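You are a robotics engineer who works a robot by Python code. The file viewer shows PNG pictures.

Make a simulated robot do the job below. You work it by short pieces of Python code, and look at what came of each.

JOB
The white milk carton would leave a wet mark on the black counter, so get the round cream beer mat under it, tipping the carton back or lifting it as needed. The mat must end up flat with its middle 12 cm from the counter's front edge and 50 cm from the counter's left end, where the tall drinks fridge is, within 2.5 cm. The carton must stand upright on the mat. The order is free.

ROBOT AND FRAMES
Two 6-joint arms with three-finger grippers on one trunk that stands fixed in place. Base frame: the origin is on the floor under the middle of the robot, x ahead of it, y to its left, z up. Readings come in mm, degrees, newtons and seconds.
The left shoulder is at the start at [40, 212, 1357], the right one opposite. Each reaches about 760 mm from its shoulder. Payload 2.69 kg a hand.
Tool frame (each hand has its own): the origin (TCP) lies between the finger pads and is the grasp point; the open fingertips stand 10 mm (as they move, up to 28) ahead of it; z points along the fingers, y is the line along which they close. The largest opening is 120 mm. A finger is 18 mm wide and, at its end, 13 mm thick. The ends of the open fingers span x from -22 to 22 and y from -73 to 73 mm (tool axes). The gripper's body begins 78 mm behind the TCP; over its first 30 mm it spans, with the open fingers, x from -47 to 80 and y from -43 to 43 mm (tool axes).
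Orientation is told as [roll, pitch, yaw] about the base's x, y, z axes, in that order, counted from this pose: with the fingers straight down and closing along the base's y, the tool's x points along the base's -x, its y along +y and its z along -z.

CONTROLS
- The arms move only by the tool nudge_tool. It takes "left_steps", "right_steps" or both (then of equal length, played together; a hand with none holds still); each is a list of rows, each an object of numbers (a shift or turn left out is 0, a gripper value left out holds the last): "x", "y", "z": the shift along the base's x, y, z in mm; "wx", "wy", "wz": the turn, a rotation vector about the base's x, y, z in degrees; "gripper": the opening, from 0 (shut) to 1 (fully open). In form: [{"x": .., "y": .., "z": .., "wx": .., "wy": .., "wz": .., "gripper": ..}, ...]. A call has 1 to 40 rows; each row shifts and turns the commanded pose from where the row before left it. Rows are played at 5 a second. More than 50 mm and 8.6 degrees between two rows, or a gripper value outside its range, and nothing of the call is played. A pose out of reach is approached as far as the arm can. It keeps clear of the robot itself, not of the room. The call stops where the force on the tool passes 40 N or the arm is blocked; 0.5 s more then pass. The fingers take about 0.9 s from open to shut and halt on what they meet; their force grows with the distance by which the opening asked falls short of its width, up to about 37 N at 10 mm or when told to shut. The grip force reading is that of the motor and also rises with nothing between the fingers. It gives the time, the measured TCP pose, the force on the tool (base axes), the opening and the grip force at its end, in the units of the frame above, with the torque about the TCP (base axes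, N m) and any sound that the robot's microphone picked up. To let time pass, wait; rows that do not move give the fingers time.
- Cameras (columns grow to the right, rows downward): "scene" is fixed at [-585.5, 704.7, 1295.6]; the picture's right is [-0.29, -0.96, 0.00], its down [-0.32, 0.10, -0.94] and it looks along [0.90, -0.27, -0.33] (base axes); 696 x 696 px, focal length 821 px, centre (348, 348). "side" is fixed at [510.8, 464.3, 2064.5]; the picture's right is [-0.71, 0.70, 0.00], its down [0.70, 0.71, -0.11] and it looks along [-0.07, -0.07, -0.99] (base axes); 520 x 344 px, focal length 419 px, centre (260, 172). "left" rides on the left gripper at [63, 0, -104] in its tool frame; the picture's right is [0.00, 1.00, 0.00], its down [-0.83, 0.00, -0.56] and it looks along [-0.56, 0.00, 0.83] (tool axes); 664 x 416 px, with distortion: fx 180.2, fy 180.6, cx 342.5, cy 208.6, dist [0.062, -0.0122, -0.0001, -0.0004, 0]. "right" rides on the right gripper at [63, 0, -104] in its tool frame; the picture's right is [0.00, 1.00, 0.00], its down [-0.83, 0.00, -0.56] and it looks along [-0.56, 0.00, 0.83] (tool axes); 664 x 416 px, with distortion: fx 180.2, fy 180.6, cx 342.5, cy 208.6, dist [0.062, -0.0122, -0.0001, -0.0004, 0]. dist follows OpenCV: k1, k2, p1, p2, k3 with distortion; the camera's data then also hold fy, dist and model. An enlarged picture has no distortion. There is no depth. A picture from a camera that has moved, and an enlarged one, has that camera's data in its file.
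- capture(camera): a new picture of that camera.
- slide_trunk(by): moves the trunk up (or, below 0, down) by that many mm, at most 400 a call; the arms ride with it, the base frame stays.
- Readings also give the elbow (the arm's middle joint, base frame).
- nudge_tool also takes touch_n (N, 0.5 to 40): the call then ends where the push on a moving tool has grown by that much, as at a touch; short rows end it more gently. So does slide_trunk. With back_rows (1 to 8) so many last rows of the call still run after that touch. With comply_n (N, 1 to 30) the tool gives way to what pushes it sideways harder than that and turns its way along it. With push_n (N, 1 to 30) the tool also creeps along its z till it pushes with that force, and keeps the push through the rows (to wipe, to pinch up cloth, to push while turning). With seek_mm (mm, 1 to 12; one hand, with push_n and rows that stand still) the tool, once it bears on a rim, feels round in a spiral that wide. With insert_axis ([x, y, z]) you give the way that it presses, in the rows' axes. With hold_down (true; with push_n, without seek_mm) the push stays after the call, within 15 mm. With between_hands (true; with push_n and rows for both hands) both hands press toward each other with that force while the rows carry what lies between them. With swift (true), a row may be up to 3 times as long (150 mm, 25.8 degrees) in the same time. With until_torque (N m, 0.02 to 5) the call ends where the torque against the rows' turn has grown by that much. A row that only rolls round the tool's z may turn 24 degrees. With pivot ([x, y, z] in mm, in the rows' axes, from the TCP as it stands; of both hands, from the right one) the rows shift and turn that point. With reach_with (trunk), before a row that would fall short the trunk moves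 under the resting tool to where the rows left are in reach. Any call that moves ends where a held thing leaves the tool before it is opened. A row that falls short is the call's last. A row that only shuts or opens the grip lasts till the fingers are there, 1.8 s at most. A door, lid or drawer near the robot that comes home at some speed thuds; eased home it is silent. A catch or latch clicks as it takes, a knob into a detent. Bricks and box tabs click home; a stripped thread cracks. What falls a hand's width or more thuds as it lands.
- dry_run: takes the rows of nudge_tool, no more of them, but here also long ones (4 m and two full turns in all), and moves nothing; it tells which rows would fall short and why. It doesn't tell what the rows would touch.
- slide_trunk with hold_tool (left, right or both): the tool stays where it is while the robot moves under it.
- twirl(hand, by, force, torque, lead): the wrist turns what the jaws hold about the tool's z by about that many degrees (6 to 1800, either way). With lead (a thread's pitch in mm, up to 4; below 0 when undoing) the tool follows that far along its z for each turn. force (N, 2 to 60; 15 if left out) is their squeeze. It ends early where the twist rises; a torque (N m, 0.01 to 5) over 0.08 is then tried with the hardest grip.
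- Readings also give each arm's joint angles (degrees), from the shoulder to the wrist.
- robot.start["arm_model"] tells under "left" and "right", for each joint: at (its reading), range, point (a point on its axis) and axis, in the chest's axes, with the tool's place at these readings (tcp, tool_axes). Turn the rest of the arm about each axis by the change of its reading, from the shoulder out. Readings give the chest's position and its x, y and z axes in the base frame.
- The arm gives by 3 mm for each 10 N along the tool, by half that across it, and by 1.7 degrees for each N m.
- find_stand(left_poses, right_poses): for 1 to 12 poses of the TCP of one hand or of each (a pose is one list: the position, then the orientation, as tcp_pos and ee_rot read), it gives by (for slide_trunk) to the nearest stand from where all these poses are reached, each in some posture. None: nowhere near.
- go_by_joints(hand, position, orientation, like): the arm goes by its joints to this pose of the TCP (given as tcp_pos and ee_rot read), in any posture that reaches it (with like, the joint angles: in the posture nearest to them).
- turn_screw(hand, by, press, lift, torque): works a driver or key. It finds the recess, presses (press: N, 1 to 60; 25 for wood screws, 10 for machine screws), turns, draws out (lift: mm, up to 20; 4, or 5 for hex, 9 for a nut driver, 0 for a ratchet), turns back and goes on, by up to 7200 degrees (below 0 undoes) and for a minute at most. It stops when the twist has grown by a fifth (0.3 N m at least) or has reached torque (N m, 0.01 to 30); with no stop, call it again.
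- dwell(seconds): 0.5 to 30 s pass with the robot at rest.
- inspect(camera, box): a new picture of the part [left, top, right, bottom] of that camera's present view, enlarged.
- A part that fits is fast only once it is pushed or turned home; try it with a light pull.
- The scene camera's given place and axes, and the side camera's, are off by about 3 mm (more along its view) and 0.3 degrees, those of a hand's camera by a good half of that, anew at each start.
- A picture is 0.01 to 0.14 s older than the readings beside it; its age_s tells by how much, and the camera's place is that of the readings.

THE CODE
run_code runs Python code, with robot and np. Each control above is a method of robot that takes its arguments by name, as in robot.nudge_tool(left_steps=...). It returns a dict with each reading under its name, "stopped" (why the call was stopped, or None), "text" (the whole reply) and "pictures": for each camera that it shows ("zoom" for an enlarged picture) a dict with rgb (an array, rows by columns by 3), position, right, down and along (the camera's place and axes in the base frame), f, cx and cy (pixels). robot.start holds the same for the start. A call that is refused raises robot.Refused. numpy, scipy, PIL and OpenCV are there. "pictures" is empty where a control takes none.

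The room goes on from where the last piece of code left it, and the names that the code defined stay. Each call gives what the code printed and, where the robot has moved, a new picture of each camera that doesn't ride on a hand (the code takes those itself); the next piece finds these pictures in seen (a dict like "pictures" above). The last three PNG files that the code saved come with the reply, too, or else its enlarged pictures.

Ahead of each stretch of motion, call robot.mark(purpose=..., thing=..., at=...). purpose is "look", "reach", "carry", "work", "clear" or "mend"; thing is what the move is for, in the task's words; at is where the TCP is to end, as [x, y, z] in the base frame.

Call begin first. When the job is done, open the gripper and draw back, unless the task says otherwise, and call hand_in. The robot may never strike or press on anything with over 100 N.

Request:
begin()

```text
The code runs in /workdir/runs/start0.
clock: 0.0
left_tcp_pos: [298.6, 404.8, 1213.6]
left_ee_rot: [0.0, 0.0, -0.1]
left_wrist_force: [0.0, -0.6, -0.7]
left_wrist_torque: [-0.02, -0.02, 0.0]
left_finger_gap: 120.1
left_finger_force: 0.1
left_joint angles: [-2.7, 115.0, 0.0, 116.6, 111.5, -76.6, 24.6]
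left_elbow: [75.7, 477.1, 1480.1]
right_tcp_pos: [536.0, -85.6, 1135.4]
right_ee_rot: [0.0, 0.0, -0.1]
right_wrist_force: [0.3, 0.3, -0.2]
right_wrist_torque: [0.02, 0.01, -0.01]
right_finger_gap: 119.9
right_finger_force: 0.1
right_joint angles: [68.8, -15.3, 0.0, 45.8, -6.1, -115.2, 11.7]
right_elbow: [314.9, -135.9, 1282.2]
trunk travel left (down, up): [-484.0, 14.0]
chest position: [1.0, -0.5, 1356.8]
chest axes: [[1.0, 0.0, -0.0002], [0.0, 1.0, -0.0002], [0.0002, 0.0002, 1.0]]
at 0 s; pictures: scene, side
```

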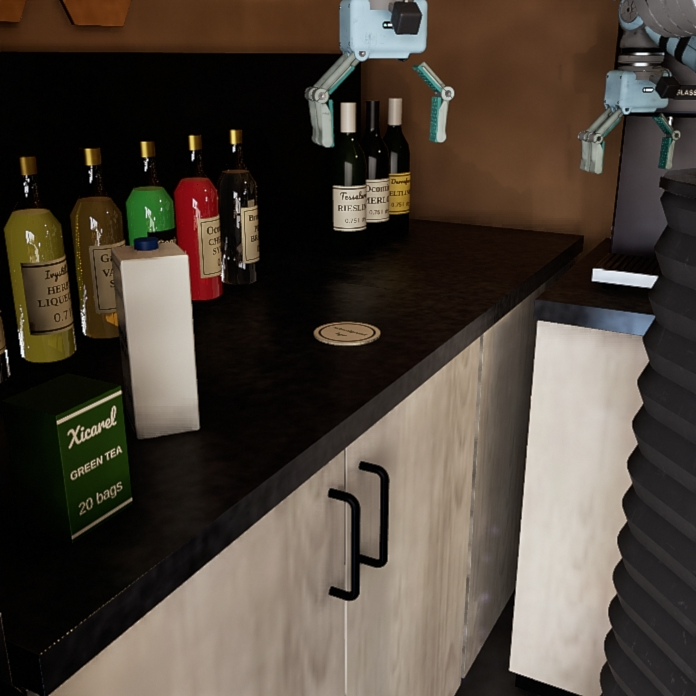

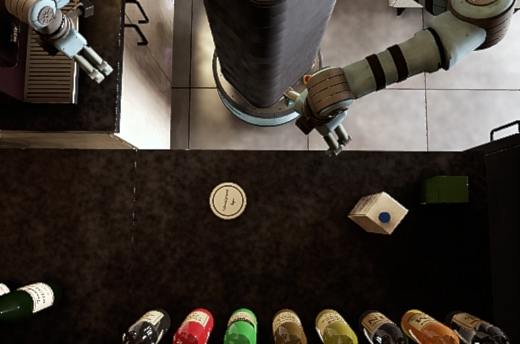

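```python
import pprint
from PIL import Image
s=robot.start
for k,v in s.items():
    if k not in('pictures','text'): print(k, v)
for c,p in s['pictures'].items():
    print(c,{k:(v if k!='rgb' else v.shape) for k,v in p.items()})
L=robot.capture(camera='left'); R=robot.capture(camera='right')
for n,r in (('left',L),('right',R)):
    p=r['pictures'][n]
    print(n,{k:(v if k!='rgb' else v.shape) for k,v in p.items()})
    Image.fromarray(p['rgb']).resize((1328,832),Image.LANCZOS).save(n+'0.png')
p=s['pictures']['side']['rgb']
Image.fromarray((255*(p/255.)**0.55).astype(np.uint8)).resize((1560,1032),Image.LANCZOS).save('side0.png')
```

```text
stopped None
clock 0.0
left_tcp_pos [298.6, 404.8, 1213.6]
left_ee_rot [0.0, 0.0, -0.1]
left_wrist_force [0.0, -0.6, -0.7]
left_wrist_torque [-0.02, -0.02, 0.0]
left_finger_gap 120.1
left_finger_force 0.1
left_joint angles [-2.7, 115.0, 0.0, 116.6, 111.5, -76.6, 24.6]
left_elbow [75.7, 477.1, 1480.1]
right_tcp_pos [536.0, -85.6, 1135.4]
right_ee_rot [0.0, 0.0, -0.1]
right_wrist_force [0.3, 0.3, -0.2]
right_wrist_torque [0.02, 0.01, -0.01]
right_finger_gap 119.9
right_finger_force 0.1
right_joint angles [68.8, -15.3, 0.0, 45.8, -6.1, -115.2, 11.7]
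right_elbow [314.9, -135.9, 1282.2]
trunk travel left (down, up) [-484.0, 14.0]
chest position [1.0, -0.5, 1356.8]
chest axes [[1.0, 0.0, -0.0002], [0.0, 1.0, -0.0002], [0.0002, 0.0002, 1.0]]
arm_model {'left': {'at': [-2.71, 114.95, 0.0, 116.59, 111.45, -76.65, 24.65], 'range': [[-66.0, 170.0], [-23.0, 147.0], [0.0, 0.0], [2.0, 144.0], [-164.0, 164.0], [-115.0, 115.0], [-172.0, 172.0]], 'point': [[39.8, 147.1, 0.1], [39.8, 211.7, 0.2], [41.5, 291.5, 37.2], [73.3, 477.5, 122.4], [153.8, 468.9, 114.7], [297.4, 403.0, 77.2], [297.4, 403.0, 22.2]], 'axis': [[0.0, -1.0, -0.0002], [0.9989, 0.0, -0.0471], [0.0, 0.0, 0.0], [-0.0427, 0.4221, -0.9055], [-0.8843, 0.4058, 0.2308], [-0.4171, -0.9089, -0.0001], [-0.0002, 0.0, 1.0]], 'slides': [False, False, False, False, False, False, False], 'tcp': [297.4, 403.0, -143.2], 'tool_axes': [[-1.0, 0.0, -0.0002], [0.0, 1.0, 0.0], [0.0002, 0.0, -1.0]]}, 'right': {'at': [68.76, -15.32, 0.0, 45.83, -6.08, -115.16, 11.71], 'range': [[-66.0, 170.0], [-23.0, 147.0], [0.0, 0.0], [2.0, 144.0], [-164.0, 164.0], [-115.0, 115.0], [-172.0, 172.0]], 'point': [[39.8, -147.7, 0.1], [39.8, -212.4, 0.1], [118.8, -189.1, -30.7], [313.3, -134.9, -76.5], [391.9, -115.6, -68.9], [535.9, -85.7, 0.2], [535.9, -85.7, -54.8]], 'axis': [[0.0, -1.0, -0.0002], [-0.3621, 0.0002, -0.9321], [0.0, 0.0, 0.0], [0.2463, -0.9644, -0.0959], [0.8862, 0.184, 0.4252], [0.2033, -0.9791, 0.0], [0.0, 0.0, -1.0]], 'slides': [False, False, False, False, False, False, False], 'tcp': [535.9, -85.7, -220.2], 'tool_axes': [[-1.0, -0.0003, 0.0], [-0.0003, 1.0, 0.0], [0.0, 0.0, -1.0]]}}
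scene {'position': array([-585.5,  704.7, 1295.6]), 'right': array([-0.2875, -0.9578,  0.    ]), 'down': array([-0.3182,  0.0955, -0.9432]), 'along': array([ 0.9034, -0.2711, -0.3323]), 'f': 821.2, 'cx': 348.0, 'cy': 348.0, 'age_s': 0.021, 'rgb': (696, 696, 3)}
right {'position': array([ 473. ,  -84.3, 1239.4]), 'right': array([-3.8e-03,  1.0e+00,  8.0e-04]), 'down': array([0.8315, 0.0027, 0.5555]), 'along': array([ 0.5555,  0.0027, -0.8314]), 'f': 180.2, 'cx': 342.5, 'cy': 208.6, 'fy': 180.6, 'dist': array([ 0.062 , -0.0122, -0.0001, -0.0004,  0.    ]), 'model': 'radial', 'age_s': 0.025, 'rgb': (416, 664, 3)}
left {'position': array([ 236.7,  403.2, 1317.4]), 'right': array([ 5.9e-03,  1.0e+00, -8.0e-04]), 'down': array([ 0.8313, -0.0044,  0.5558]), 'along': array([ 0.5557, -0.004 , -0.8313]), 'f': 180.2, 'cx': 342.5, 'cy': 208.6, 'fy': 180.6, 'dist': array([ 0.062 , -0.0122, -0.0001, -0.0004,  0.    ]), 'model': 'radial', 'age_s': 0.028, 'rgb': (416, 664, 3)}
side {'position': array([ 510.8,  464.3, 2064.5]), 'right': array([-0.7112,  0.703 ,  0.    ]), 'down': array([ 0.6991,  0.7073, -0.1053]), 'along': array([-0.074 , -0.0749, -0.9944]), 'f': 418.7, 'cx': 260.0, 'cy': 172.0, 'age_s': 0.042, 'rgb': (344, 520, 3)}
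left {'position': array([ 236.7,  403.2, 1317.4]), 'right': array([ 5.9e-03,  1.0e+00, -8.0e-04]), 'down': array([ 0.8313, -0.0044,  0.5558]), 'along': array([ 0.5557, -0.004 , -0.8313]), 'f': 180.2, 'cx': 342.5, 'cy': 208.6, 'fy': 180.6, 'dist': array([ 0.062 , -0.0122, -0.0001, -0.0004,  0.    ]), 'model': 'radial', 'age_s': 0.028, 'rgb': (416, 664, 3)}
right {'position': array([ 473. ,  -84.3, 1239.4]), 'right': array([-3.8e-03,  1.0e+00,  8.0e-04]), 'down': array([0.8315, 0.0027, 0.5555]), 'along': array([ 0.5555,  0.0027, -0.8314]), 'f': 180.2, 'cx': 342.5, 'cy': 208.6, 'fy': 180.6, 'dist': array([ 0.062 , -0.0122, -0.0001, -0.0004,  0.    ]), 'model': 'radial', 'age_s': 0.025, 'rgb': (416, 664, 3)}
at 0 s; pictures: left0.png, right0.png, side0.png
```

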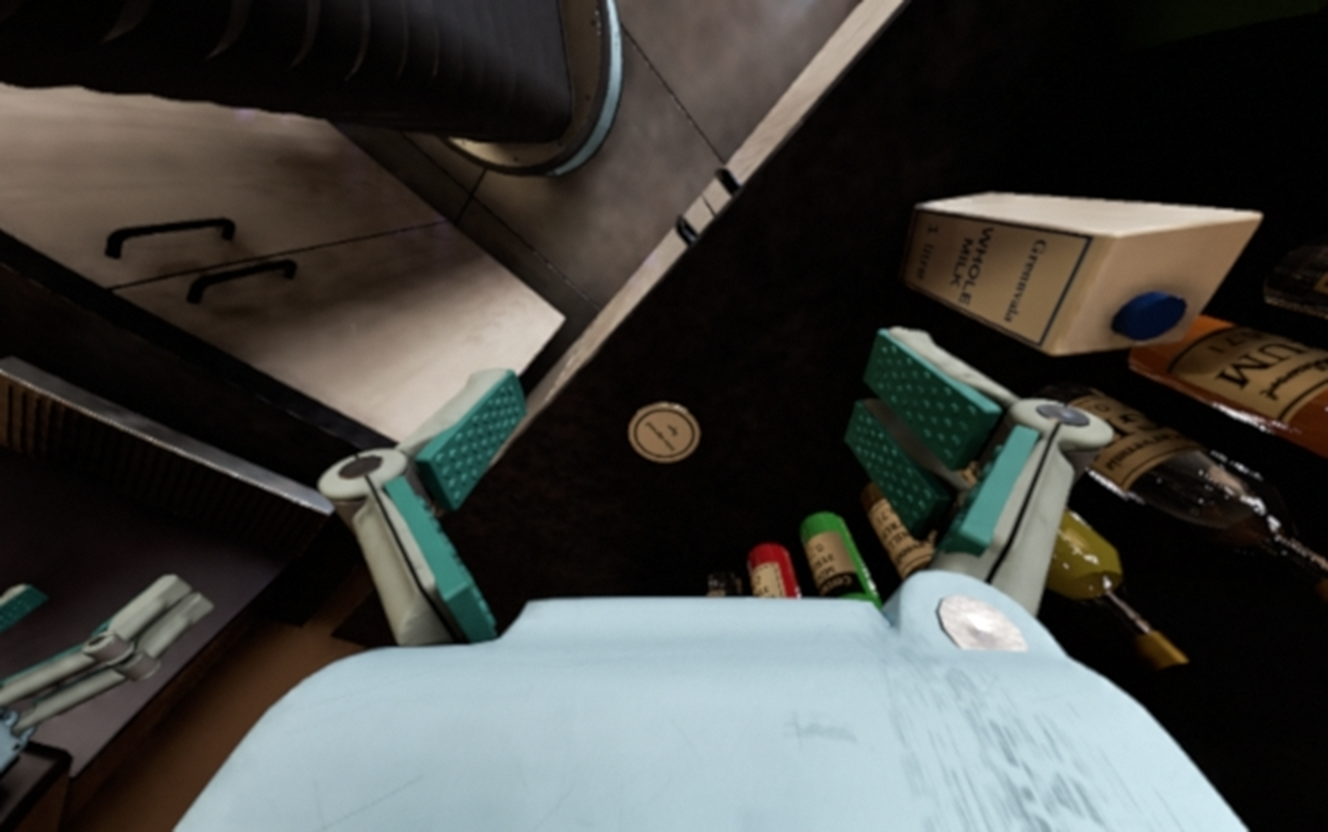

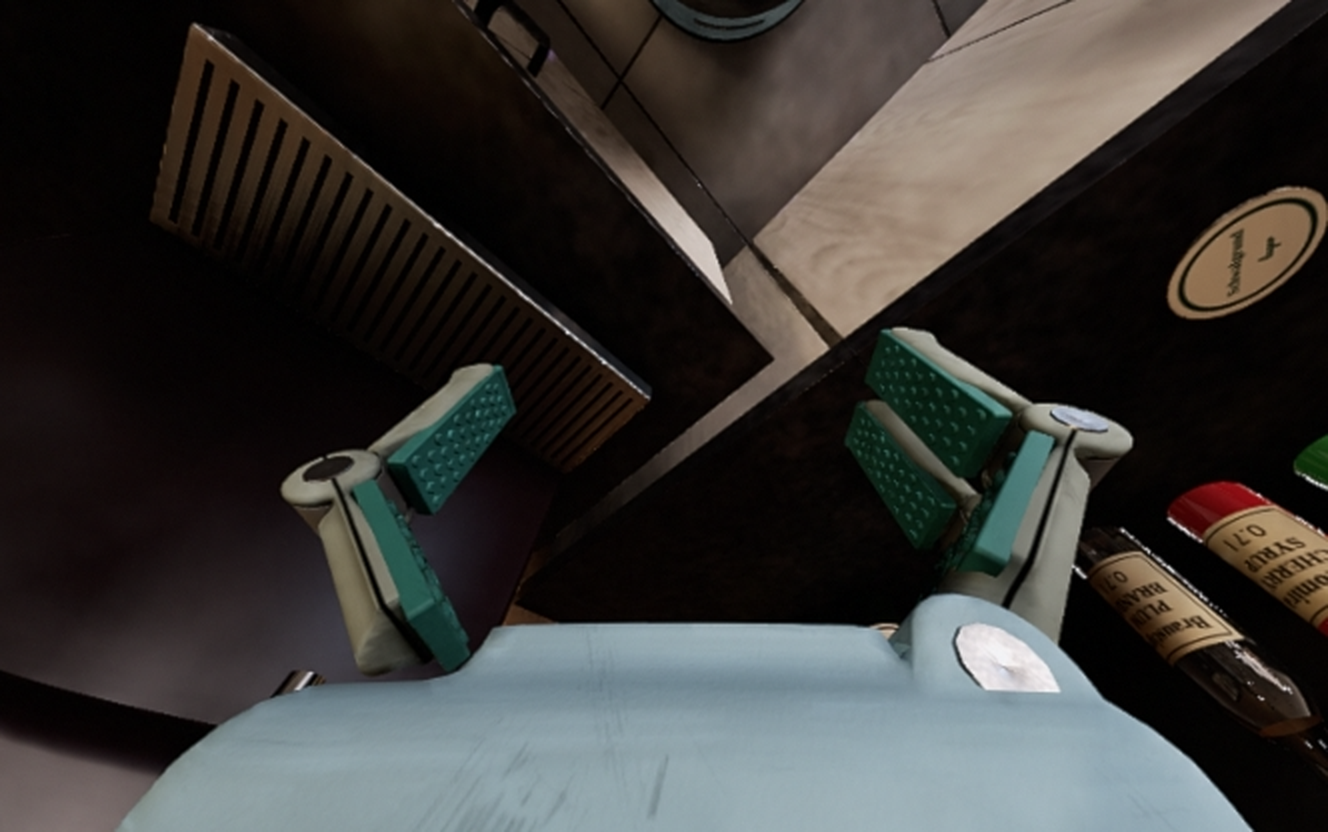

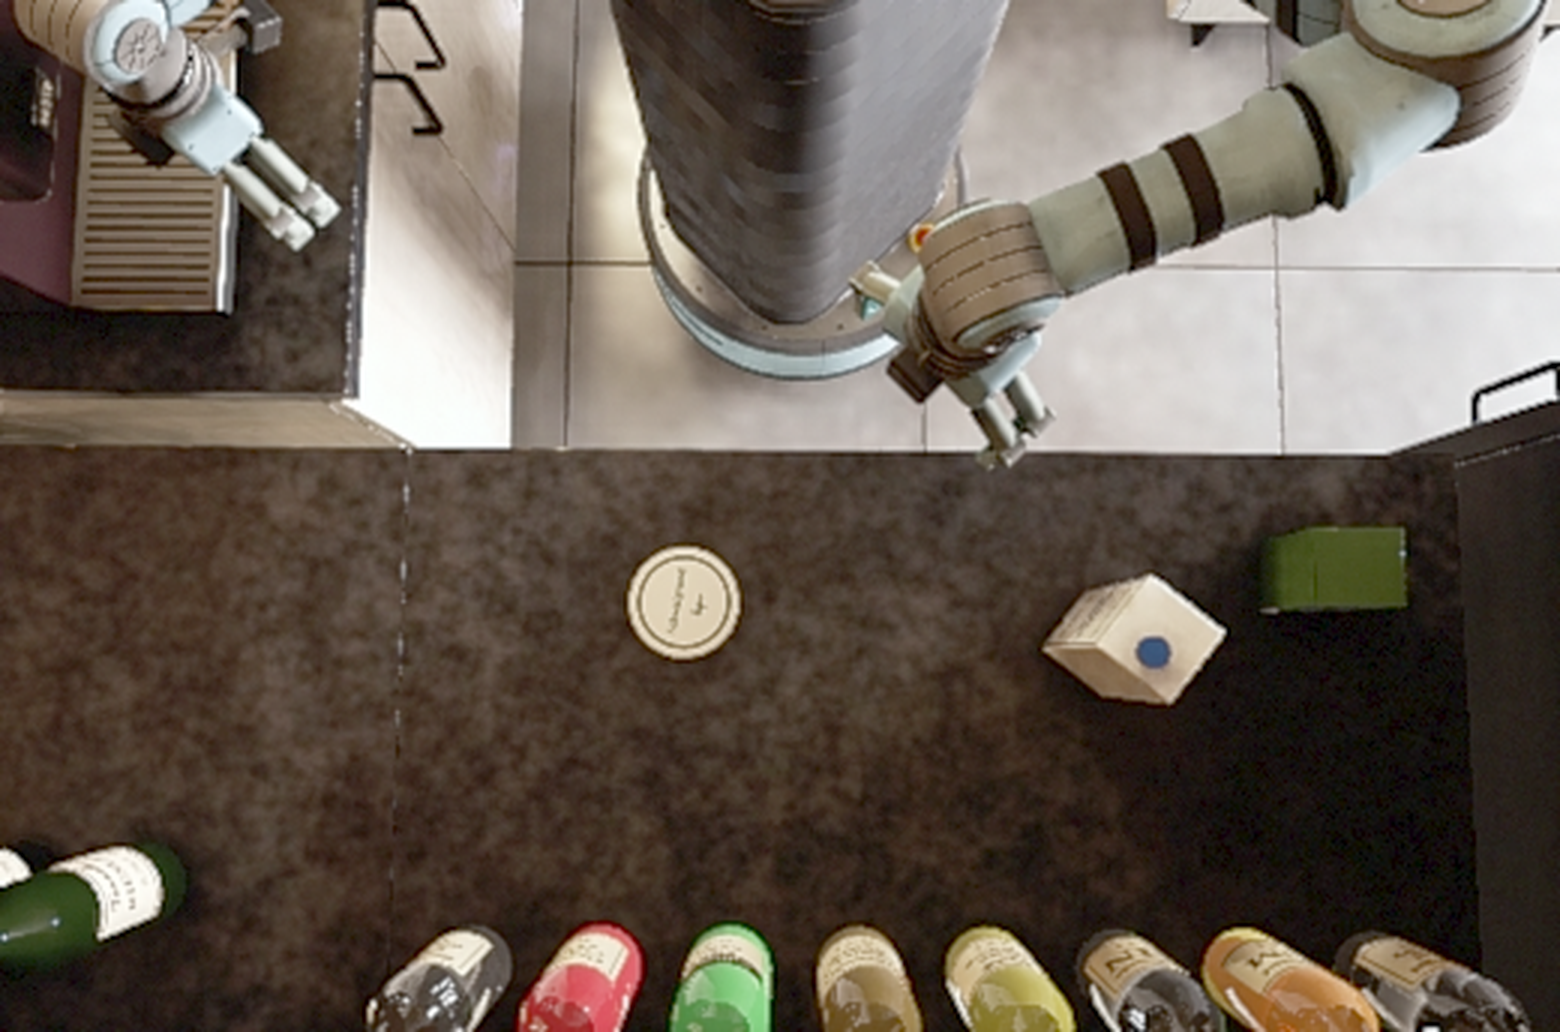

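```python
def zoom(cam,box,name=None,g=1.0):
    r=robot.inspect(camera=cam,box=box)
    p=r['pictures']['zoom']
    print(cam,box,{k:(v if k!='rgb' else v.shape) for k,v in p.items() if k in('f','cx','cy','rgb')})
    if name:
        Image.fromarray((255*(p['rgb']/255.)**g).astype(np.uint8)).save(name)
    return p
z1=zoom('side',[430,110,520,200],'a.png',0.45)
z2=zoom('scene',[0,536,160,696],'b.png',0.45)
z3=zoom('side',[430,200,520,344],'c.png',0.45)
```

```text
side [430, 110, 520, 200] {'f': 1600.5, 'cx': -473.8, 'cy': 237.0, 'rgb': (344, 520, 3)}
scene [0, 536, 160, 696] {'f': 3572.4, 'cx': 1513.8, 'cy': -817.8, 'rgb': (696, 696, 3)}
side [430, 200, 520, 344] {'f': 1000.3, 'cx': -101.1, 'cy': -66.9, 'rgb': (344, 520, 3)}
at 0 s; pictures: a.png, b.png, c.png
```

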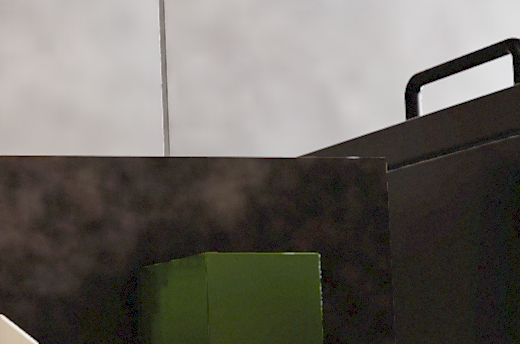

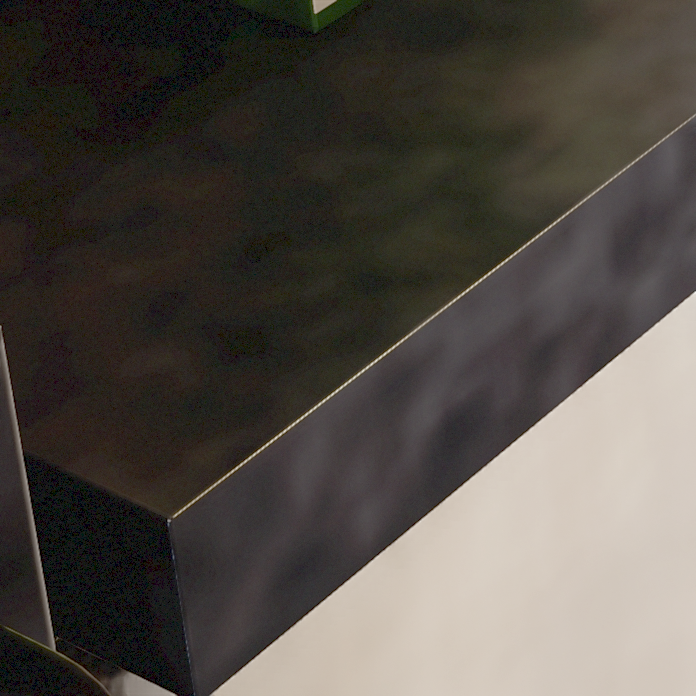

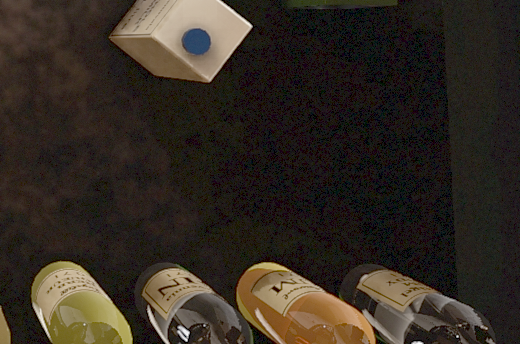

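```python
import cv2
def ray(p,u,v):
    if 'dist' in p and p.get('dist') is not None:
        K=np.array([[p['f'],0,p['cx']],[0,p['fy'],p['cy']],[0,0,1]])
        xy=cv2.undistortPointsIter(np.array([[[u,v]]],float),K,np.array(p['dist']),None,None,(3,100,1e-9))[0,0]
    else: xy=((u-p['cx'])/p['f'],(v-p['cy'])/p['f'])
    d=np.array(p['along'])+xy[0]*np.array(p['right'])+xy[1]*np.array(p['down'])
    return np.array(p['position'],float),d/np.linalg.norm(d)
def tri(*rs):
    A=np.zeros((3,3));b=np.zeros(3)
    for o,d in rs:
        M=np.eye(3)-np.outer(d,d);A+=M;b+=M@o
    x=np.linalg.solve(A,b)
    return x,[round(float(np.linalg.norm(np.cross(x-o,d))),1) for o,d in rs]
def onz(r,z):
    o,d=r; return o+d*(z-o[2])/d[2]
def proj(p,X):
    d=np.array(X,float)-p['position']; z=d@p['along']
    x,y=d@p['right']/z,d@p['down']/z
    if p.get('dist') is not None:
        k1,k2,p1,p2,k3=p['dist'];r2=x*x+y*y;s=1+k1*r2+k2*r2*r2
        x,y=x*s+2*p1*x*y+p2*(r2+2*x*x),y*s+p1*(r2+2*y*y)+2*p2*x*y
        return np.array([p['cx']+p['f']*x,p['cy']+p['fy']*y])
    return np.array([p['cx']+p['f']*x,p['cy']+p['f']*y])
np.set_printoptions(precision=2,suppress=True)
print(tri(ray(z1,386,158),ray(z2,171,519)))
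zm1=zoom('side',[183,171,273,231],'a.png',0.8)
zm2=zoom('scene',[287,274,407,394],'b.png',0.7)
zc2=zoom('scene',[45,225,265,445],'c.png',0.7)
```

```text
(array([-67.47, 778.52, 898.24]), [1.5, 1.5])
side [183, 171, 273, 231] {'f': 2400.8, 'cx': 443.5, 'cy': 5.7, 'rgb': (344, 520, 3)}
scene [287, 274, 407, 394] {'f': 4763.2, 'cx': 353.8, 'cy': 429.2, 'rgb': (696, 696, 3)}
scene [45, 225, 265, 445] {'f': 2598.1, 'cx': 958.6, 'cy': 389.1, 'rgb': (696, 696, 3)}
at 0 s; pictures: a.png, b.png, c.png
```

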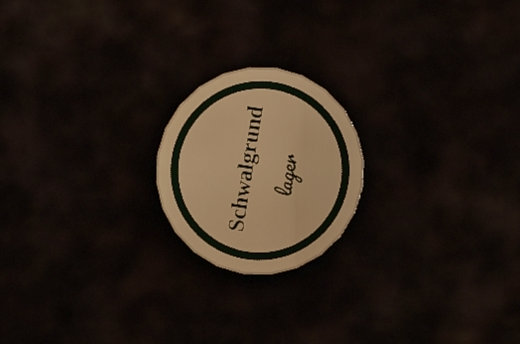

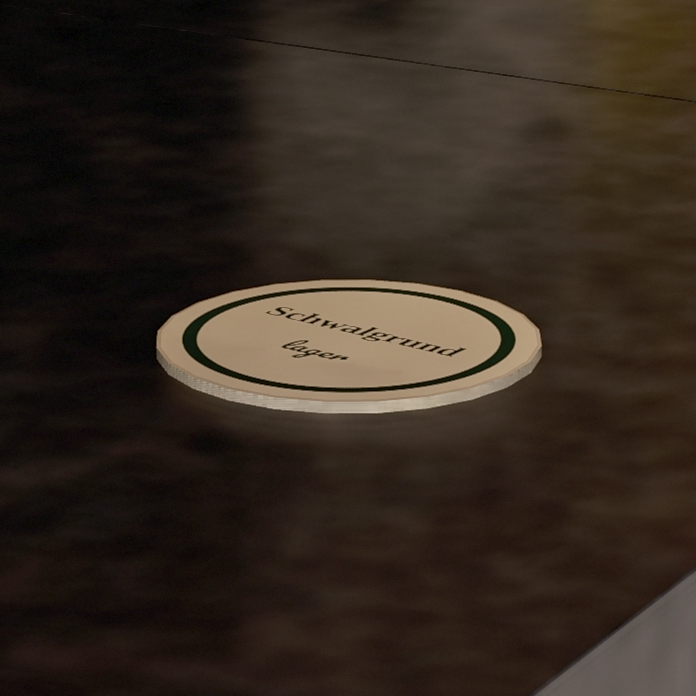

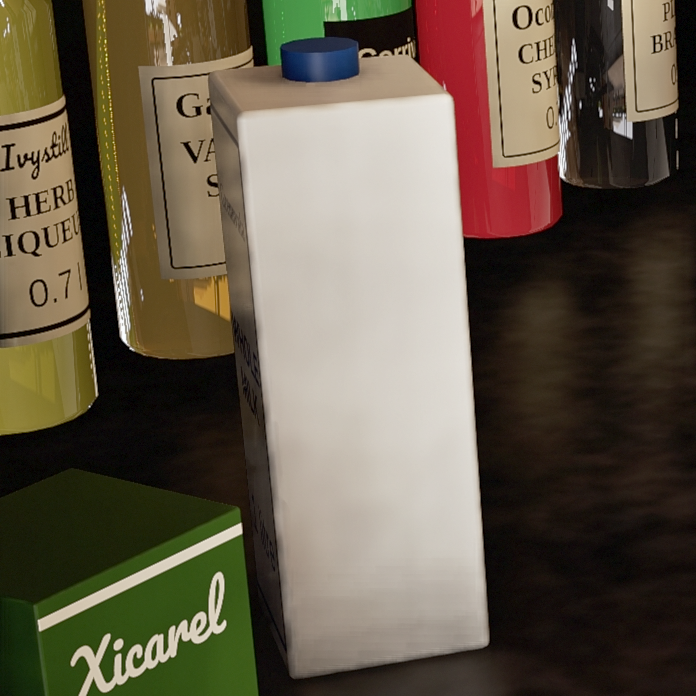

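```python
print('mat',tri(ray(zm1,260,170.5),ray(zm2,349,339)))
pl=L['pictures']['left']; pr=R['pictures']['right']
print('mat3',tri(ray(zm1,260,170.5),ray(zm2,349,339),ray(pl,332,216)))
print(onz(ray(zm1,157,170),903),onz(ray(zm1,363,170),903), np.linalg.norm(onz(ray(zm1,157,170),903)-onz(ray(zm1,363,170),903)))
zc1=zoom('side',[333,183,423,243],'a.png',0.8)
ze1=zoom('side',[160,120,250,180],'b.png',0.6)
ze2=zoom('scene',[440,180,620,360],'c.png',0.5)
```

```text
mat (array([543.04, 369.57, 905.57]), [2.1, 2.1])
mat3 (array([541.3, 370.2, 904.4]), [2.7, 2.9, 3.0])
[578.89 336.29 903.  ] [508.12 406.24 903.  ] 99.5030876225068
side [333, 183, 423, 243] {'f': 2400.8, 'cx': -416.5, 'cy': -63.1, 'rgb': (344, 520, 3)}
side [160, 120, 250, 180] {'f': 2400.8, 'cx': 575.3, 'cy': 298.1, 'rgb': (344, 520, 3)}
scene [440, 180, 620, 360] {'f': 3175.5, 'cx': -355.7, 'cy': 649.6, 'rgb': (696, 696, 3)}
at 0 s; pictures: a.png, b.png, c.png
```

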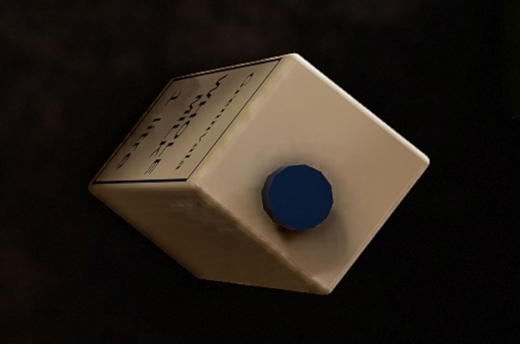

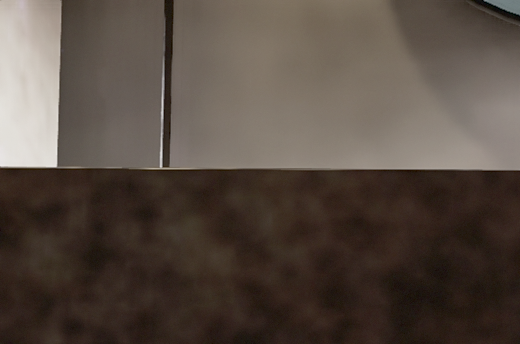

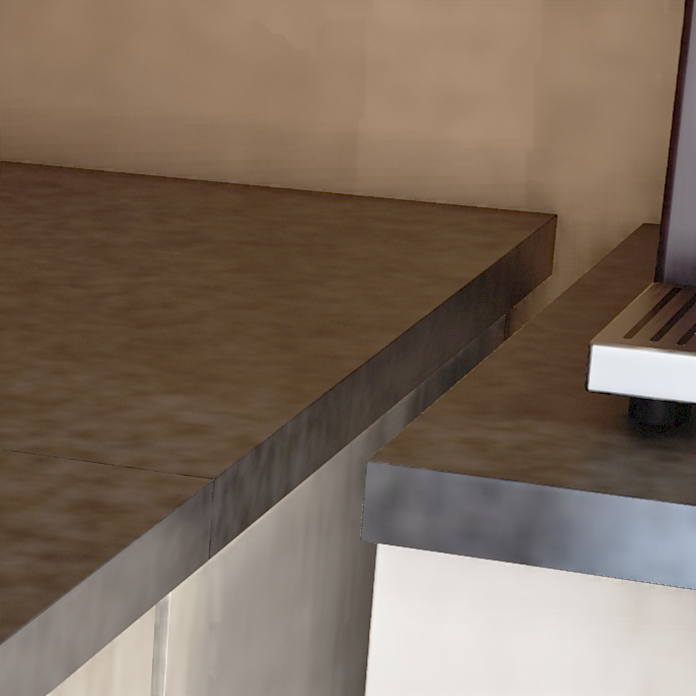

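```python
Z=900
c0=onz(ray(z1,386,158),Z); print('corner side',c0,'corner scene',onz(ray(z2,171,519),Z))
e1=onz(ray(ze1,20,167.5),Z); e2=onz(ray(ze1,500,170),Z); e3=onz(ray(z1,10,155.5),Z)
print(e1,e2,e3)
e4=onz(ray(ze2,557,214),Z); e5=onz(ray(ze2,214,479),Z); e6=onz(ray(z2,690,119),Z)
print(e4,e5,e6)
for a,b in ((c0,e1),(onz(ray(z2,171,519),Z),e4),(onz(ray(z2,171,519),Z),e5)):
    d=b-a; print(np.degrees(np.arctan2(d[1],d[0])),np.linalg.norm(d))
# carton top corners
tops=[tri(ray(zc1,294,52),ray(zc2,453,92)),tri(ray(zc1,432,160),ray(zc2,240,113)),tri(ray(zc1,329,296),ray(zc2,209,72)),tri(ray(zc1,191,183),ray(zc2,412,57))]
for t in tops: print(t)
T=np.array([t[0] for t in tops]); print(T.mean(0))
for i in range(4):
    d=T[(i+1)%4]-T[i]; print(np.linalg.norm(d),np.degrees(np.arctan2(d[1],d[0])))
print('bottom',onz(ray(zc1,88,188),Z),onz(ray(zc1,174,77),Z),onz(ray(zc1,200,279),Z),onz(ray(zc2,291,680),Z),onz(ray(zc2,490,647),Z))
print('cap',tri(ray(zc1,301,198),ray(zc2,319,45)))
```

```text
corner side [-66.7  779.61 900.  ] corner scene [-70.31 776.67 900.  ]
[572.6  139.24 900.  ] [405.99 305.68 900.  ] [128.64 583.91 900.  ]
[1099.74 -386.07  900.  ] [635.06  75.31 900.  ] [ 19.36 687.51 900.  ]
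-45.047701106335246 904.8653387543542
-44.82017787246859 1649.5366409894707
-44.83654035804522 994.7111141929589
(array([ 269.29,  623.79, 1103.12]), [1.2, 1.2])
(array([ 261.36,  692.27, 1102.58]), [1.2, 1.2])
(array([ 329.5 ,  700.31, 1102.09]), [1.4, 1.4])
(array([ 336.05,  631.02, 1101.6 ]), [1.4, 1.4])
[ 299.05  661.85 1102.35]
68.9384620477444 96.60669871642314
68.61517109643285 6.723921991373173
69.59685520071149 -84.59732059769335
67.16995197792161 -173.82246347696108
bottom [336.68 634.33 900.  ] [268.56 626.41 900.  ] [329.66 702.42 900.  ] [265.17 691.79 900.  ] [272.4  622.16 900.  ]
cap (array([ 311.56,  663.66, 1112.82]), [1.3, 1.3])
at 0 s; pictures: none, as the robot has not moved
```

```python
from scipy.spatial.transform import Rotation as Rot
C0=np.array([-68.2,778.3]); a=np.radians(-44.95); U=np.array([np.cos(a),np.sin(a)]); N=np.array([-U[1],U[0]])
TGT=C0+500*U+120*N; print('target',TGT)
MAT=np.array([542.3,370.0]); CAR=np.array([299.5,662.3])
def cf(p): d=np.array(p[:2])-C0; return np.array([d@U,d@N])
print(cf(MAT),cf(CAR))
zf=zoom('scene',[295,0,465,170],'a.png',0.7)
zl=zoom('left',[400,140,560,290],'b.png',0.7)
print(robot.find_stand(left_poses=[[542,370,917,0,0,0]]))
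print(robot.find_stand(left_poses=[[535,378,937,0,-15,6],[300,662,1065,0,0,6.3],[300,662,1095,0,0,6.3],[370,510,1069,0,0,6.3]]))
print(robot.dry_run(left_steps=[dict(x=237,y=-27,z=-276,wy=-15)])['text'])
```

```text
target [370.44 509.98]
[720.52 142.35] [342.18 177.68]
scene [295, 0, 465, 170] {'f': 3362.3, 'cx': 217.0, 'cy': 1424.8, 'rgb': (696, 696, 3)}
left [400, 140, 560, 290] {'f': 507.5, 'cx': -37.1, 'cy': 190.0, 'rgb': (415, 664, 3)}
{'stopped': None, 'text': 'by: None', 'by': None, 'pictures': {}}
{'stopped': None, 'text': 'by: None', 'by': None, 'pictures': {}}
left hand would fall short: row 1 (row 1: joint 2 at its end (1 is at the shoulder); short by 137.0 mm and 6.0 degrees; another posture of the arm reaches the last pose; with reach_with the robot looks for a place from which the rows are in reach)
at 0 s; pictures: scene, side, a.png, b.png
```

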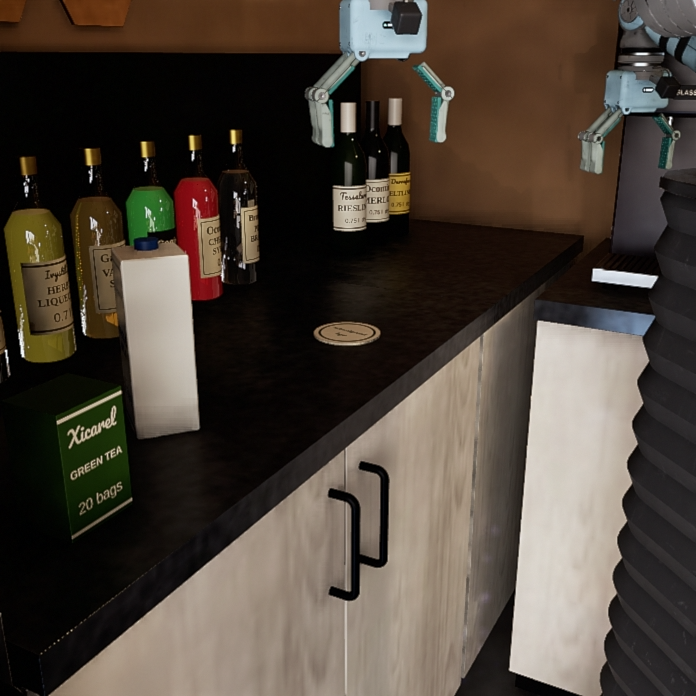

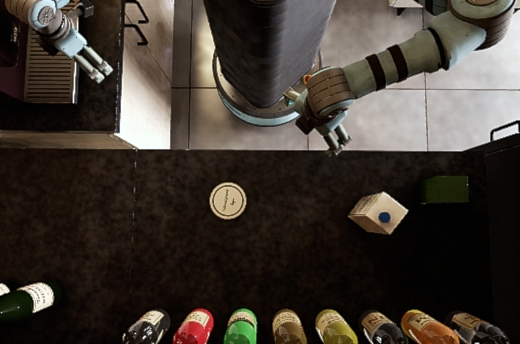

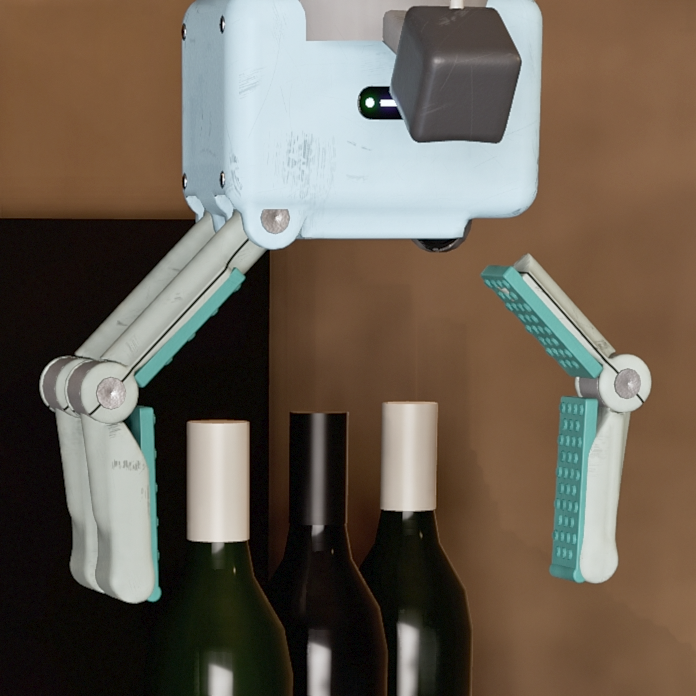

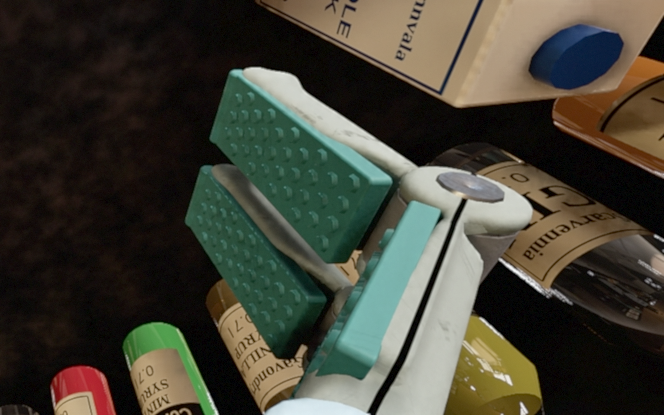

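```python
from scipy.optimize import least_squares
AM=s['arm_model']
R0=np.array([[-1,0,0],[0,1,0],[0,0,-1.]])
def Rrpy(rpy): return Rot.from_euler('xyz',rpy,degrees=True).as_matrix()@R0
def rpyR(Rm): return Rot.from_matrix(Rm@R0.T).as_euler('xyz',degrees=True)
def rod(ax,t):
    x,y,z=ax;K=np.array([[0,-z,y],[z,0,-x],[-y,x,0]]);return np.eye(3)+np.sin(t)*K+(1-np.cos(t))*K@K
def fk(q,hand='left',cz=1356.8,full=False):
    m=AM[hand]; Rm=np.eye(3); t=np.array([1.0,-0.5,cz]); pts=[]
    for i in range(7):
        p=np.array(m['point'][i]); pts.append(Rm@p+t)
        ax=np.array(m['axis'][i])
        if i==2: continue
        Ri=rod(ax/np.linalg.norm(ax),np.radians(q[i]-m['at'][i]))
        t=t+Rm@(p-Ri@p); Rm=Rm@Ri
    P=Rm@np.array(m['tcp'])+t; Rt=Rm@np.array(m['tool_axes']).T
    return (P,Rt,pts) if full else (P,Rt)
IDX=[0,1,3,4,5,6]
def ik(P,Rt,q0,hand='left',cz=1356.8,bounded=True):
    rg=np.array(AM[hand]['range'])[IDX]
    def f(x):
        q=np.zeros(7);q[IDX]=x;p,r=fk(q,hand,cz)
        return np.r_[p-P,200*Rot.from_matrix(r@Rt.T).as_rotvec()]
    x0=np.array(q0,float)[IDX]
    if bounded: r=least_squares(f,np.clip(x0,rg[:,0]+.01,rg[:,1]-.01),bounds=(rg[:,0],rg[:,1]),max_nfev=60)
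    else: r=least_squares(f,x0,max_nfev=60)
    q=np.zeros(7);q[IDX]=r.x
    return q,np.linalg.norm(r.fun)
def allik(P,rpy,hand='left',cz=1356.8,n=14):
    rg=np.array(AM[hand]['range']); rs=np.random.RandomState(0); out=[]
    for k in range(n):
        q,e=ik(np.array(P,float),Rrpy(rpy),rs.uniform(rg[:,0],rg[:,1]),hand,cz)
        if e<0.5 and not any(np.abs(q-o).max()<2 for o in out): out.append(q)
    return out
q0=np.array(s['left_joint angles']); print(fk(q0)[0])
import time;t0=time.time()
for P,rpy in (([298.6,404.8,1213.6],[0,0,0]),([535,378,937],[0,-15,6]),([365,515,937],[0,-15,6]),([370,510,930],[0,0,6]),([300,662,1065],[0,0,6.3]),([300,662,1140],[0,0,6.3]),([370,510,1069],[0,0,6.3])):
    print(P,rpy)
    for q in allik(P,rpy): print('   ',q,'elbow',fk(q,full=True)[2][3])
print(time.time()-t0)
```

```text
[ 298.5   402.33 1213.8 ]
[298.6, 404.8, 1213.6] [0, 0, 0]
    [  -2.47  114.42    0.    116.18  -68.85   77.24 -155.68] elbow [  73.68  478.13 1476.88]
    [ -2.48 114.44   0.   116.17 111.17 -77.23  24.31] elbow [  73.71  478.09 1476.97]
[535, 378, 937] [0, -15, 6]
    [ 42.3   19.75   0.    47.23  16.42 -76.36  -7.49] elbow [ 246.95  310.24 1171.58]
[365, 515, 937] [0, -15, 6]
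    [  3.34  53.24   0.    77.55  54.41 -70.93  -4.19] elbow [  78.7   446.05 1183.47]
[370, 510, 930] [0, 0, 6]
    [ 23.56  42.94   0.    59.41  38.65 -90.16 -14.29] elbow [ 151.99  410.87 1171.34]
[300, 662, 1065] [0, 0, 6.3]
    [ 43.37  62.95   0.    34.26  40.66 -96.53 -41.51] elbow [ 152.5   472.26 1279.1 ]
[300, 662, 1140] [0, 0, 6.3]
    [  53.42   65.41    0.     39.2    34.82 -108.41  -41.66] elbow [ 155.26  477.74 1306.55]
[370, 510, 1069] [0, 0, 6.3]
    [  28.91   53.82    0.     77.94   49.38 -111.42   -4.13] elbow [ 148.72  447.82 1218.93]
2.4265408515930176
at 0 s; pictures: none, as the robot has not moved
```

```python
for P,rpy in (([525,378,1020],[0,-15,6]),([500,380,1040],[0,-15,6])):
    qs=allik(P,rpy); print(P,qs)
    q1=qs[0]
    for t in np.linspace(0,1,11):
        q=q0+(q1-q0)*t; p,r,pts=fk(q,full=True)
        print(round(t,1),p,cf(p),rpyR(r),'wrist',pts[5])
ps=s['pictures']['side']
for u,v in ((160,309),(200,307),(244,308),(286,309),(328,309)): print(cf(onz(ray(ps,u,v),900)))
```

```text
[525, 378, 1020] [array([ 41.42,  23.15,   0.  ,  67.84,  19.19, -95.69,  -2.94])]
0.0 [ 298.5   402.33 1213.8 ] [525.14  -7.02] [-0.02 -0.04 -0.05] wrist [ 298.38  402.39 1434.2 ]
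0.1 [ 328.99  433.84 1209.34] [524.46  36.82] [ 0.17 -7.93  0.49] wrist [ 298.63  432.94 1427.64]
0.2 [ 355.4   463.54 1200.62] [522.16  76.5 ] [  0.43 -14.46   2.01] wrist [ 300.51  459.95 1414.05]
0.3 [ 378.52  488.93 1186.24] [520.59 110.81] [  0.49 -19.43   4.24] wrist [ 305.58  481.64 1394.09]
0.4 [ 399.61  507.28 1165.79] [522.56 138.7 ] [  0.24 -22.75   6.83] wrist [ 315.12  496.26 1369.05]
0.5 [ 420.    516.01 1140.09] [530.82 159.28] [ -0.26 -24.41   9.33] wrist [ 329.98  502.26 1340.79]
0.6 [ 440.72  513.09 1111.07] [547.54 171.85] [ -0.82 -24.53  11.25] wrist [ 350.41  498.35 1311.57]
0.7 [ 462.19  497.36 1081.51] [573.85 175.89] [ -1.22 -23.32  12.14] wrist [ 375.96  483.61 1283.87]
0.8 [ 484.13  468.74 1054.55] [609.6  171.14] [ -1.28 -21.11  11.65] wrist [ 405.47  457.55 1260.13]
0.9 [ 505.55  428.28 1033.24] [653.35 157.63] [ -0.9  -18.22   9.61] wrist [ 437.07  420.18 1242.57]
1.0 [ 525.  378. 1020.] [702.63 135.79] [  0. -15.   6.] wrist [ 468.31  372.05 1232.9 ]
[500, 380, 1040] [array([  37.29,   26.48,    0.  ,   79.21,   23.43, -102.53,    0.55])]
0.0 [ 298.5   402.33 1213.8 ] [525.14  -7.02] [-0.02 -0.04 -0.05] wrist [ 298.38  402.39 1434.2 ]
0.1 [ 322.43  429.41 1206.74] [522.95  29.06] [ 0.35 -6.42 -0.2 ] wrist [ 297.84  428.15 1425.76]
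0.2 [ 344.32  453.91 1196.1 ] [521.13  61.86] [  0.84 -11.81   0.49] wrist [ 299.28  450.31 1411.82]
0.3 [ 364.6   474.11 1181.36] [521.2   90.49] [  1.19 -16.09   1.82] wrist [ 303.76  467.6  1393.1 ]
0.4 [ 383.92  488.22 1162.56] [524.91 114.12] [  1.29 -19.14   3.56] wrist [ 312.14  478.8  1370.73]
0.5 [ 402.98  494.5  1140.39] [533.96 132.03] [  1.1  -20.96   5.43] wrist [ 324.96  482.84 1346.19]
0.6 [ 422.31  491.57 1116.22] [549.72 143.62] [  0.72 -21.56   7.09] wrist [ 342.33  478.85 1321.2 ]
0.7 [ 442.13  478.53 1091.93] [572.96 148.39] [  0.27 -21.07   8.22] wrist [ 363.92  466.17 1297.61]
0.8 [ 462.21  455.15 1069.71] [603.69 146.02] [ -0.08 -19.66   8.53] wrist [ 388.88  444.45 1277.28]
0.9 [ 481.85  421.91 1051.75] [641.07 136.38] [ -0.2  -17.56   7.82] wrist [ 415.93  413.64 1261.9 ]
1.0 [ 500.  380. 1040.] [683.52 119.54] [ -0. -15.   6.] wrist [ 443.31  374.05 1252.9 ]
[900.72 437.29]
[792.7 431.5]
[673.68 433.54]
[560.12 435.61]
[446.58 435.05]
at 0 s; pictures: none, as the robot has not moved
```

```python
def st(r):
    print('stopped',r.get('stopped'),'| t',r.get('clock'),'| pos',r.get('left_tcp_pos'),'rot',r.get('left_ee_rot'),'| F',r.get('left_wrist_force'),'T',r.get('left_wrist_torque'),'| gap',r.get('left_finger_gap'),r.get('left_finger_force'),'| q',r.get('left_joint angles'),'chest',r.get('chest position'))
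PRE=[522,376,1020]; ORI=[0,-13,6]
q1=allik(PRE,ORI)[0]; print(q1, allik([540,378,935],ORI))
robot.mark(purpose='reach',thing='round cream beer mat',at=[540,378,936])
r=robot.go_by_joints(hand='left',position=PRE,orientation=ORI,like=[float(x) for x in q1]); st(r); print(r['text'])
pl=robot.capture(camera='left')['pictures']['left']
Image.fromarray(pl['rgb']).resize((1328,832),Image.LANCZOS).save('a.png')
```

```text
[ 42.56  22.66   0.    66.38  18.41 -97.37  -3.29] [array([ 47.18,  18.93,   0.  ,  38.24,  14.81, -74.25,  -9.13])]
stopped None | t 2.7 | pos [522.7, 376.4, 1019.9] rot [0.1, -13.2, 6.0] | F [-0.1, 0.0, 1.0] T [-0.02, -0.01, -0.02] | gap 120.1 0.0 | q [42.6, 22.5, 0.0, 66.5, 18.2, -97.3, -3.2] chest [-0.2, -0.8, 1355.4]
clock: 2.7
left_tcp_pos: [522.7, 376.4, 1019.9]
left_ee_rot: [0.1, -13.2, 6.0]
left_wrist_force: [-0.1, 0.0, 1.0]
left_wrist_torque: [-0.02, -0.01, -0.02]
left_finger_gap: 120.1
left_finger_force: 0.0
left_joint angles: [42.6, 22.5, 0.0, 66.5, 18.2, -97.3, -3.2]
left_elbow: [244.3, 324.9, 1173.6]
right_tcp_pos: [536.2, -85.2, 1135.2]
right_ee_rot: [0.0, 0.0, -0.1]
right_wrist_force: [0.3, 0.3, 0.2]
right_wrist_torque: [0.01, 0.01, -0.02]
right_finger_gap: 119.9
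right_finger_force: 0.1
right_joint angles: [68.9, -15.4, 0.0, 45.6, -6.1, -115.1, 11.8]
right_elbow: [315.2, -133.0, 1282.1]
trunk travel left (down, up): [-484.0, 14.0]
chest position: [-0.2, -0.8, 1355.4]
chest axes: [[1.0, 0.0, -0.0002], [0.0, 1.0, -0.0003], [0.0002, 0.0003, 1.0]]
at 3 s; pictures: scene, side, a.png
```

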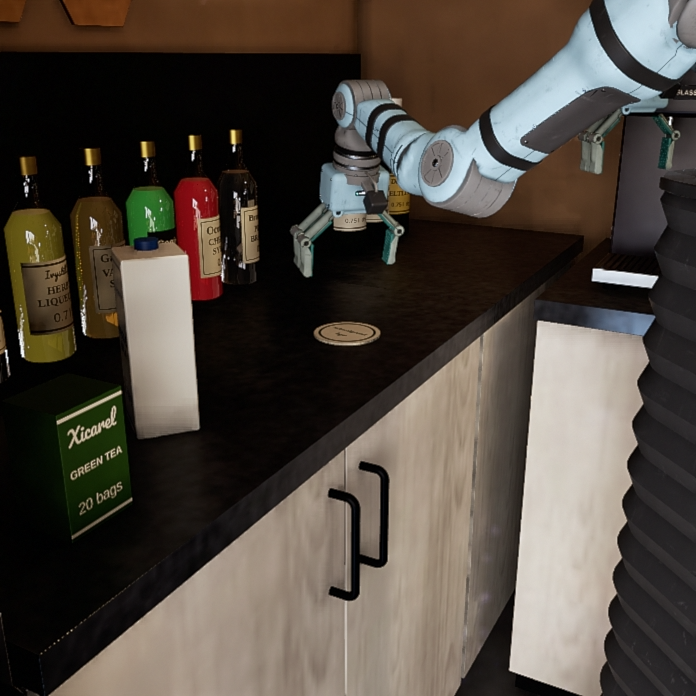

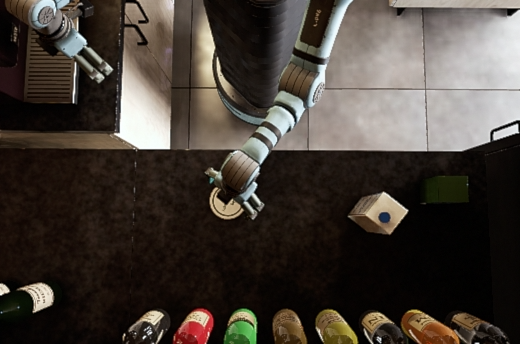

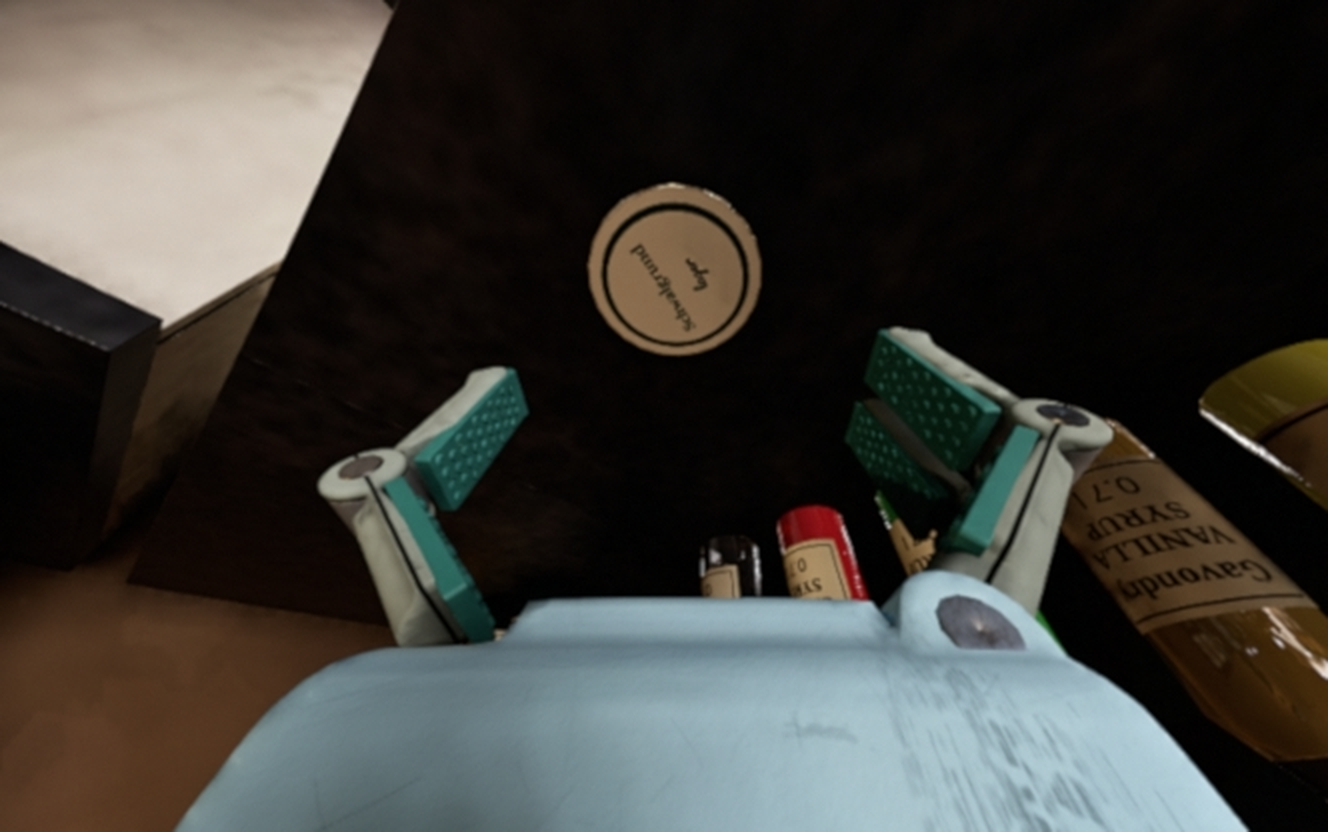

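```python
def circfit(P):
    P=np.array(P)[:,:2]; c=P.mean(0)
    r=least_squares(lambda x:np.linalg.norm(P-x[:2],axis=1)-x[2],[c[0],c[1],50],loss='soft_l1',f_scale=0.5)
    return r.x,np.std(r.fun)
pts=[onz(ray(pl,u/2-.25,v/2-.25),904) for u,v in ((588,266),(761,268),(675,356),(674,186))]
print(circfit(pts))
zm=zoom('left',[280,80,400,190],'a.png',0.8)
g=zm['rgb'].astype(float).mean(2); m=(g>55).astype(np.uint8)
cs,_=cv2.findContours(m,cv2.RETR_EXTERNAL,cv2.CHAIN_APPROX_NONE); c=max(cs,key=cv2.contourArea)[:,0]
print(circfit([onz(ray(zm,u,v),904) for u,v in c[::4]]))
print(robot.dry_run(left_steps=[dict(x=17,y=2,z=-72),dict(z=-18),dict(x=-172,y=140)])['text'])
```

```text
(array([543.64, 371.05,  50.34]), np.float64(0.07602440073735911))
left [280, 80, 400, 190] {'f': 702.1, 'cx': 341.3, 'cy': 486.6, 'rgb': (415, 664, 3)}
(array([542.85, 371.34,  49.91]), np.float64(0.2594928206317556))
every row is in reach
at 3 s; pictures: scene, side, a.png
```

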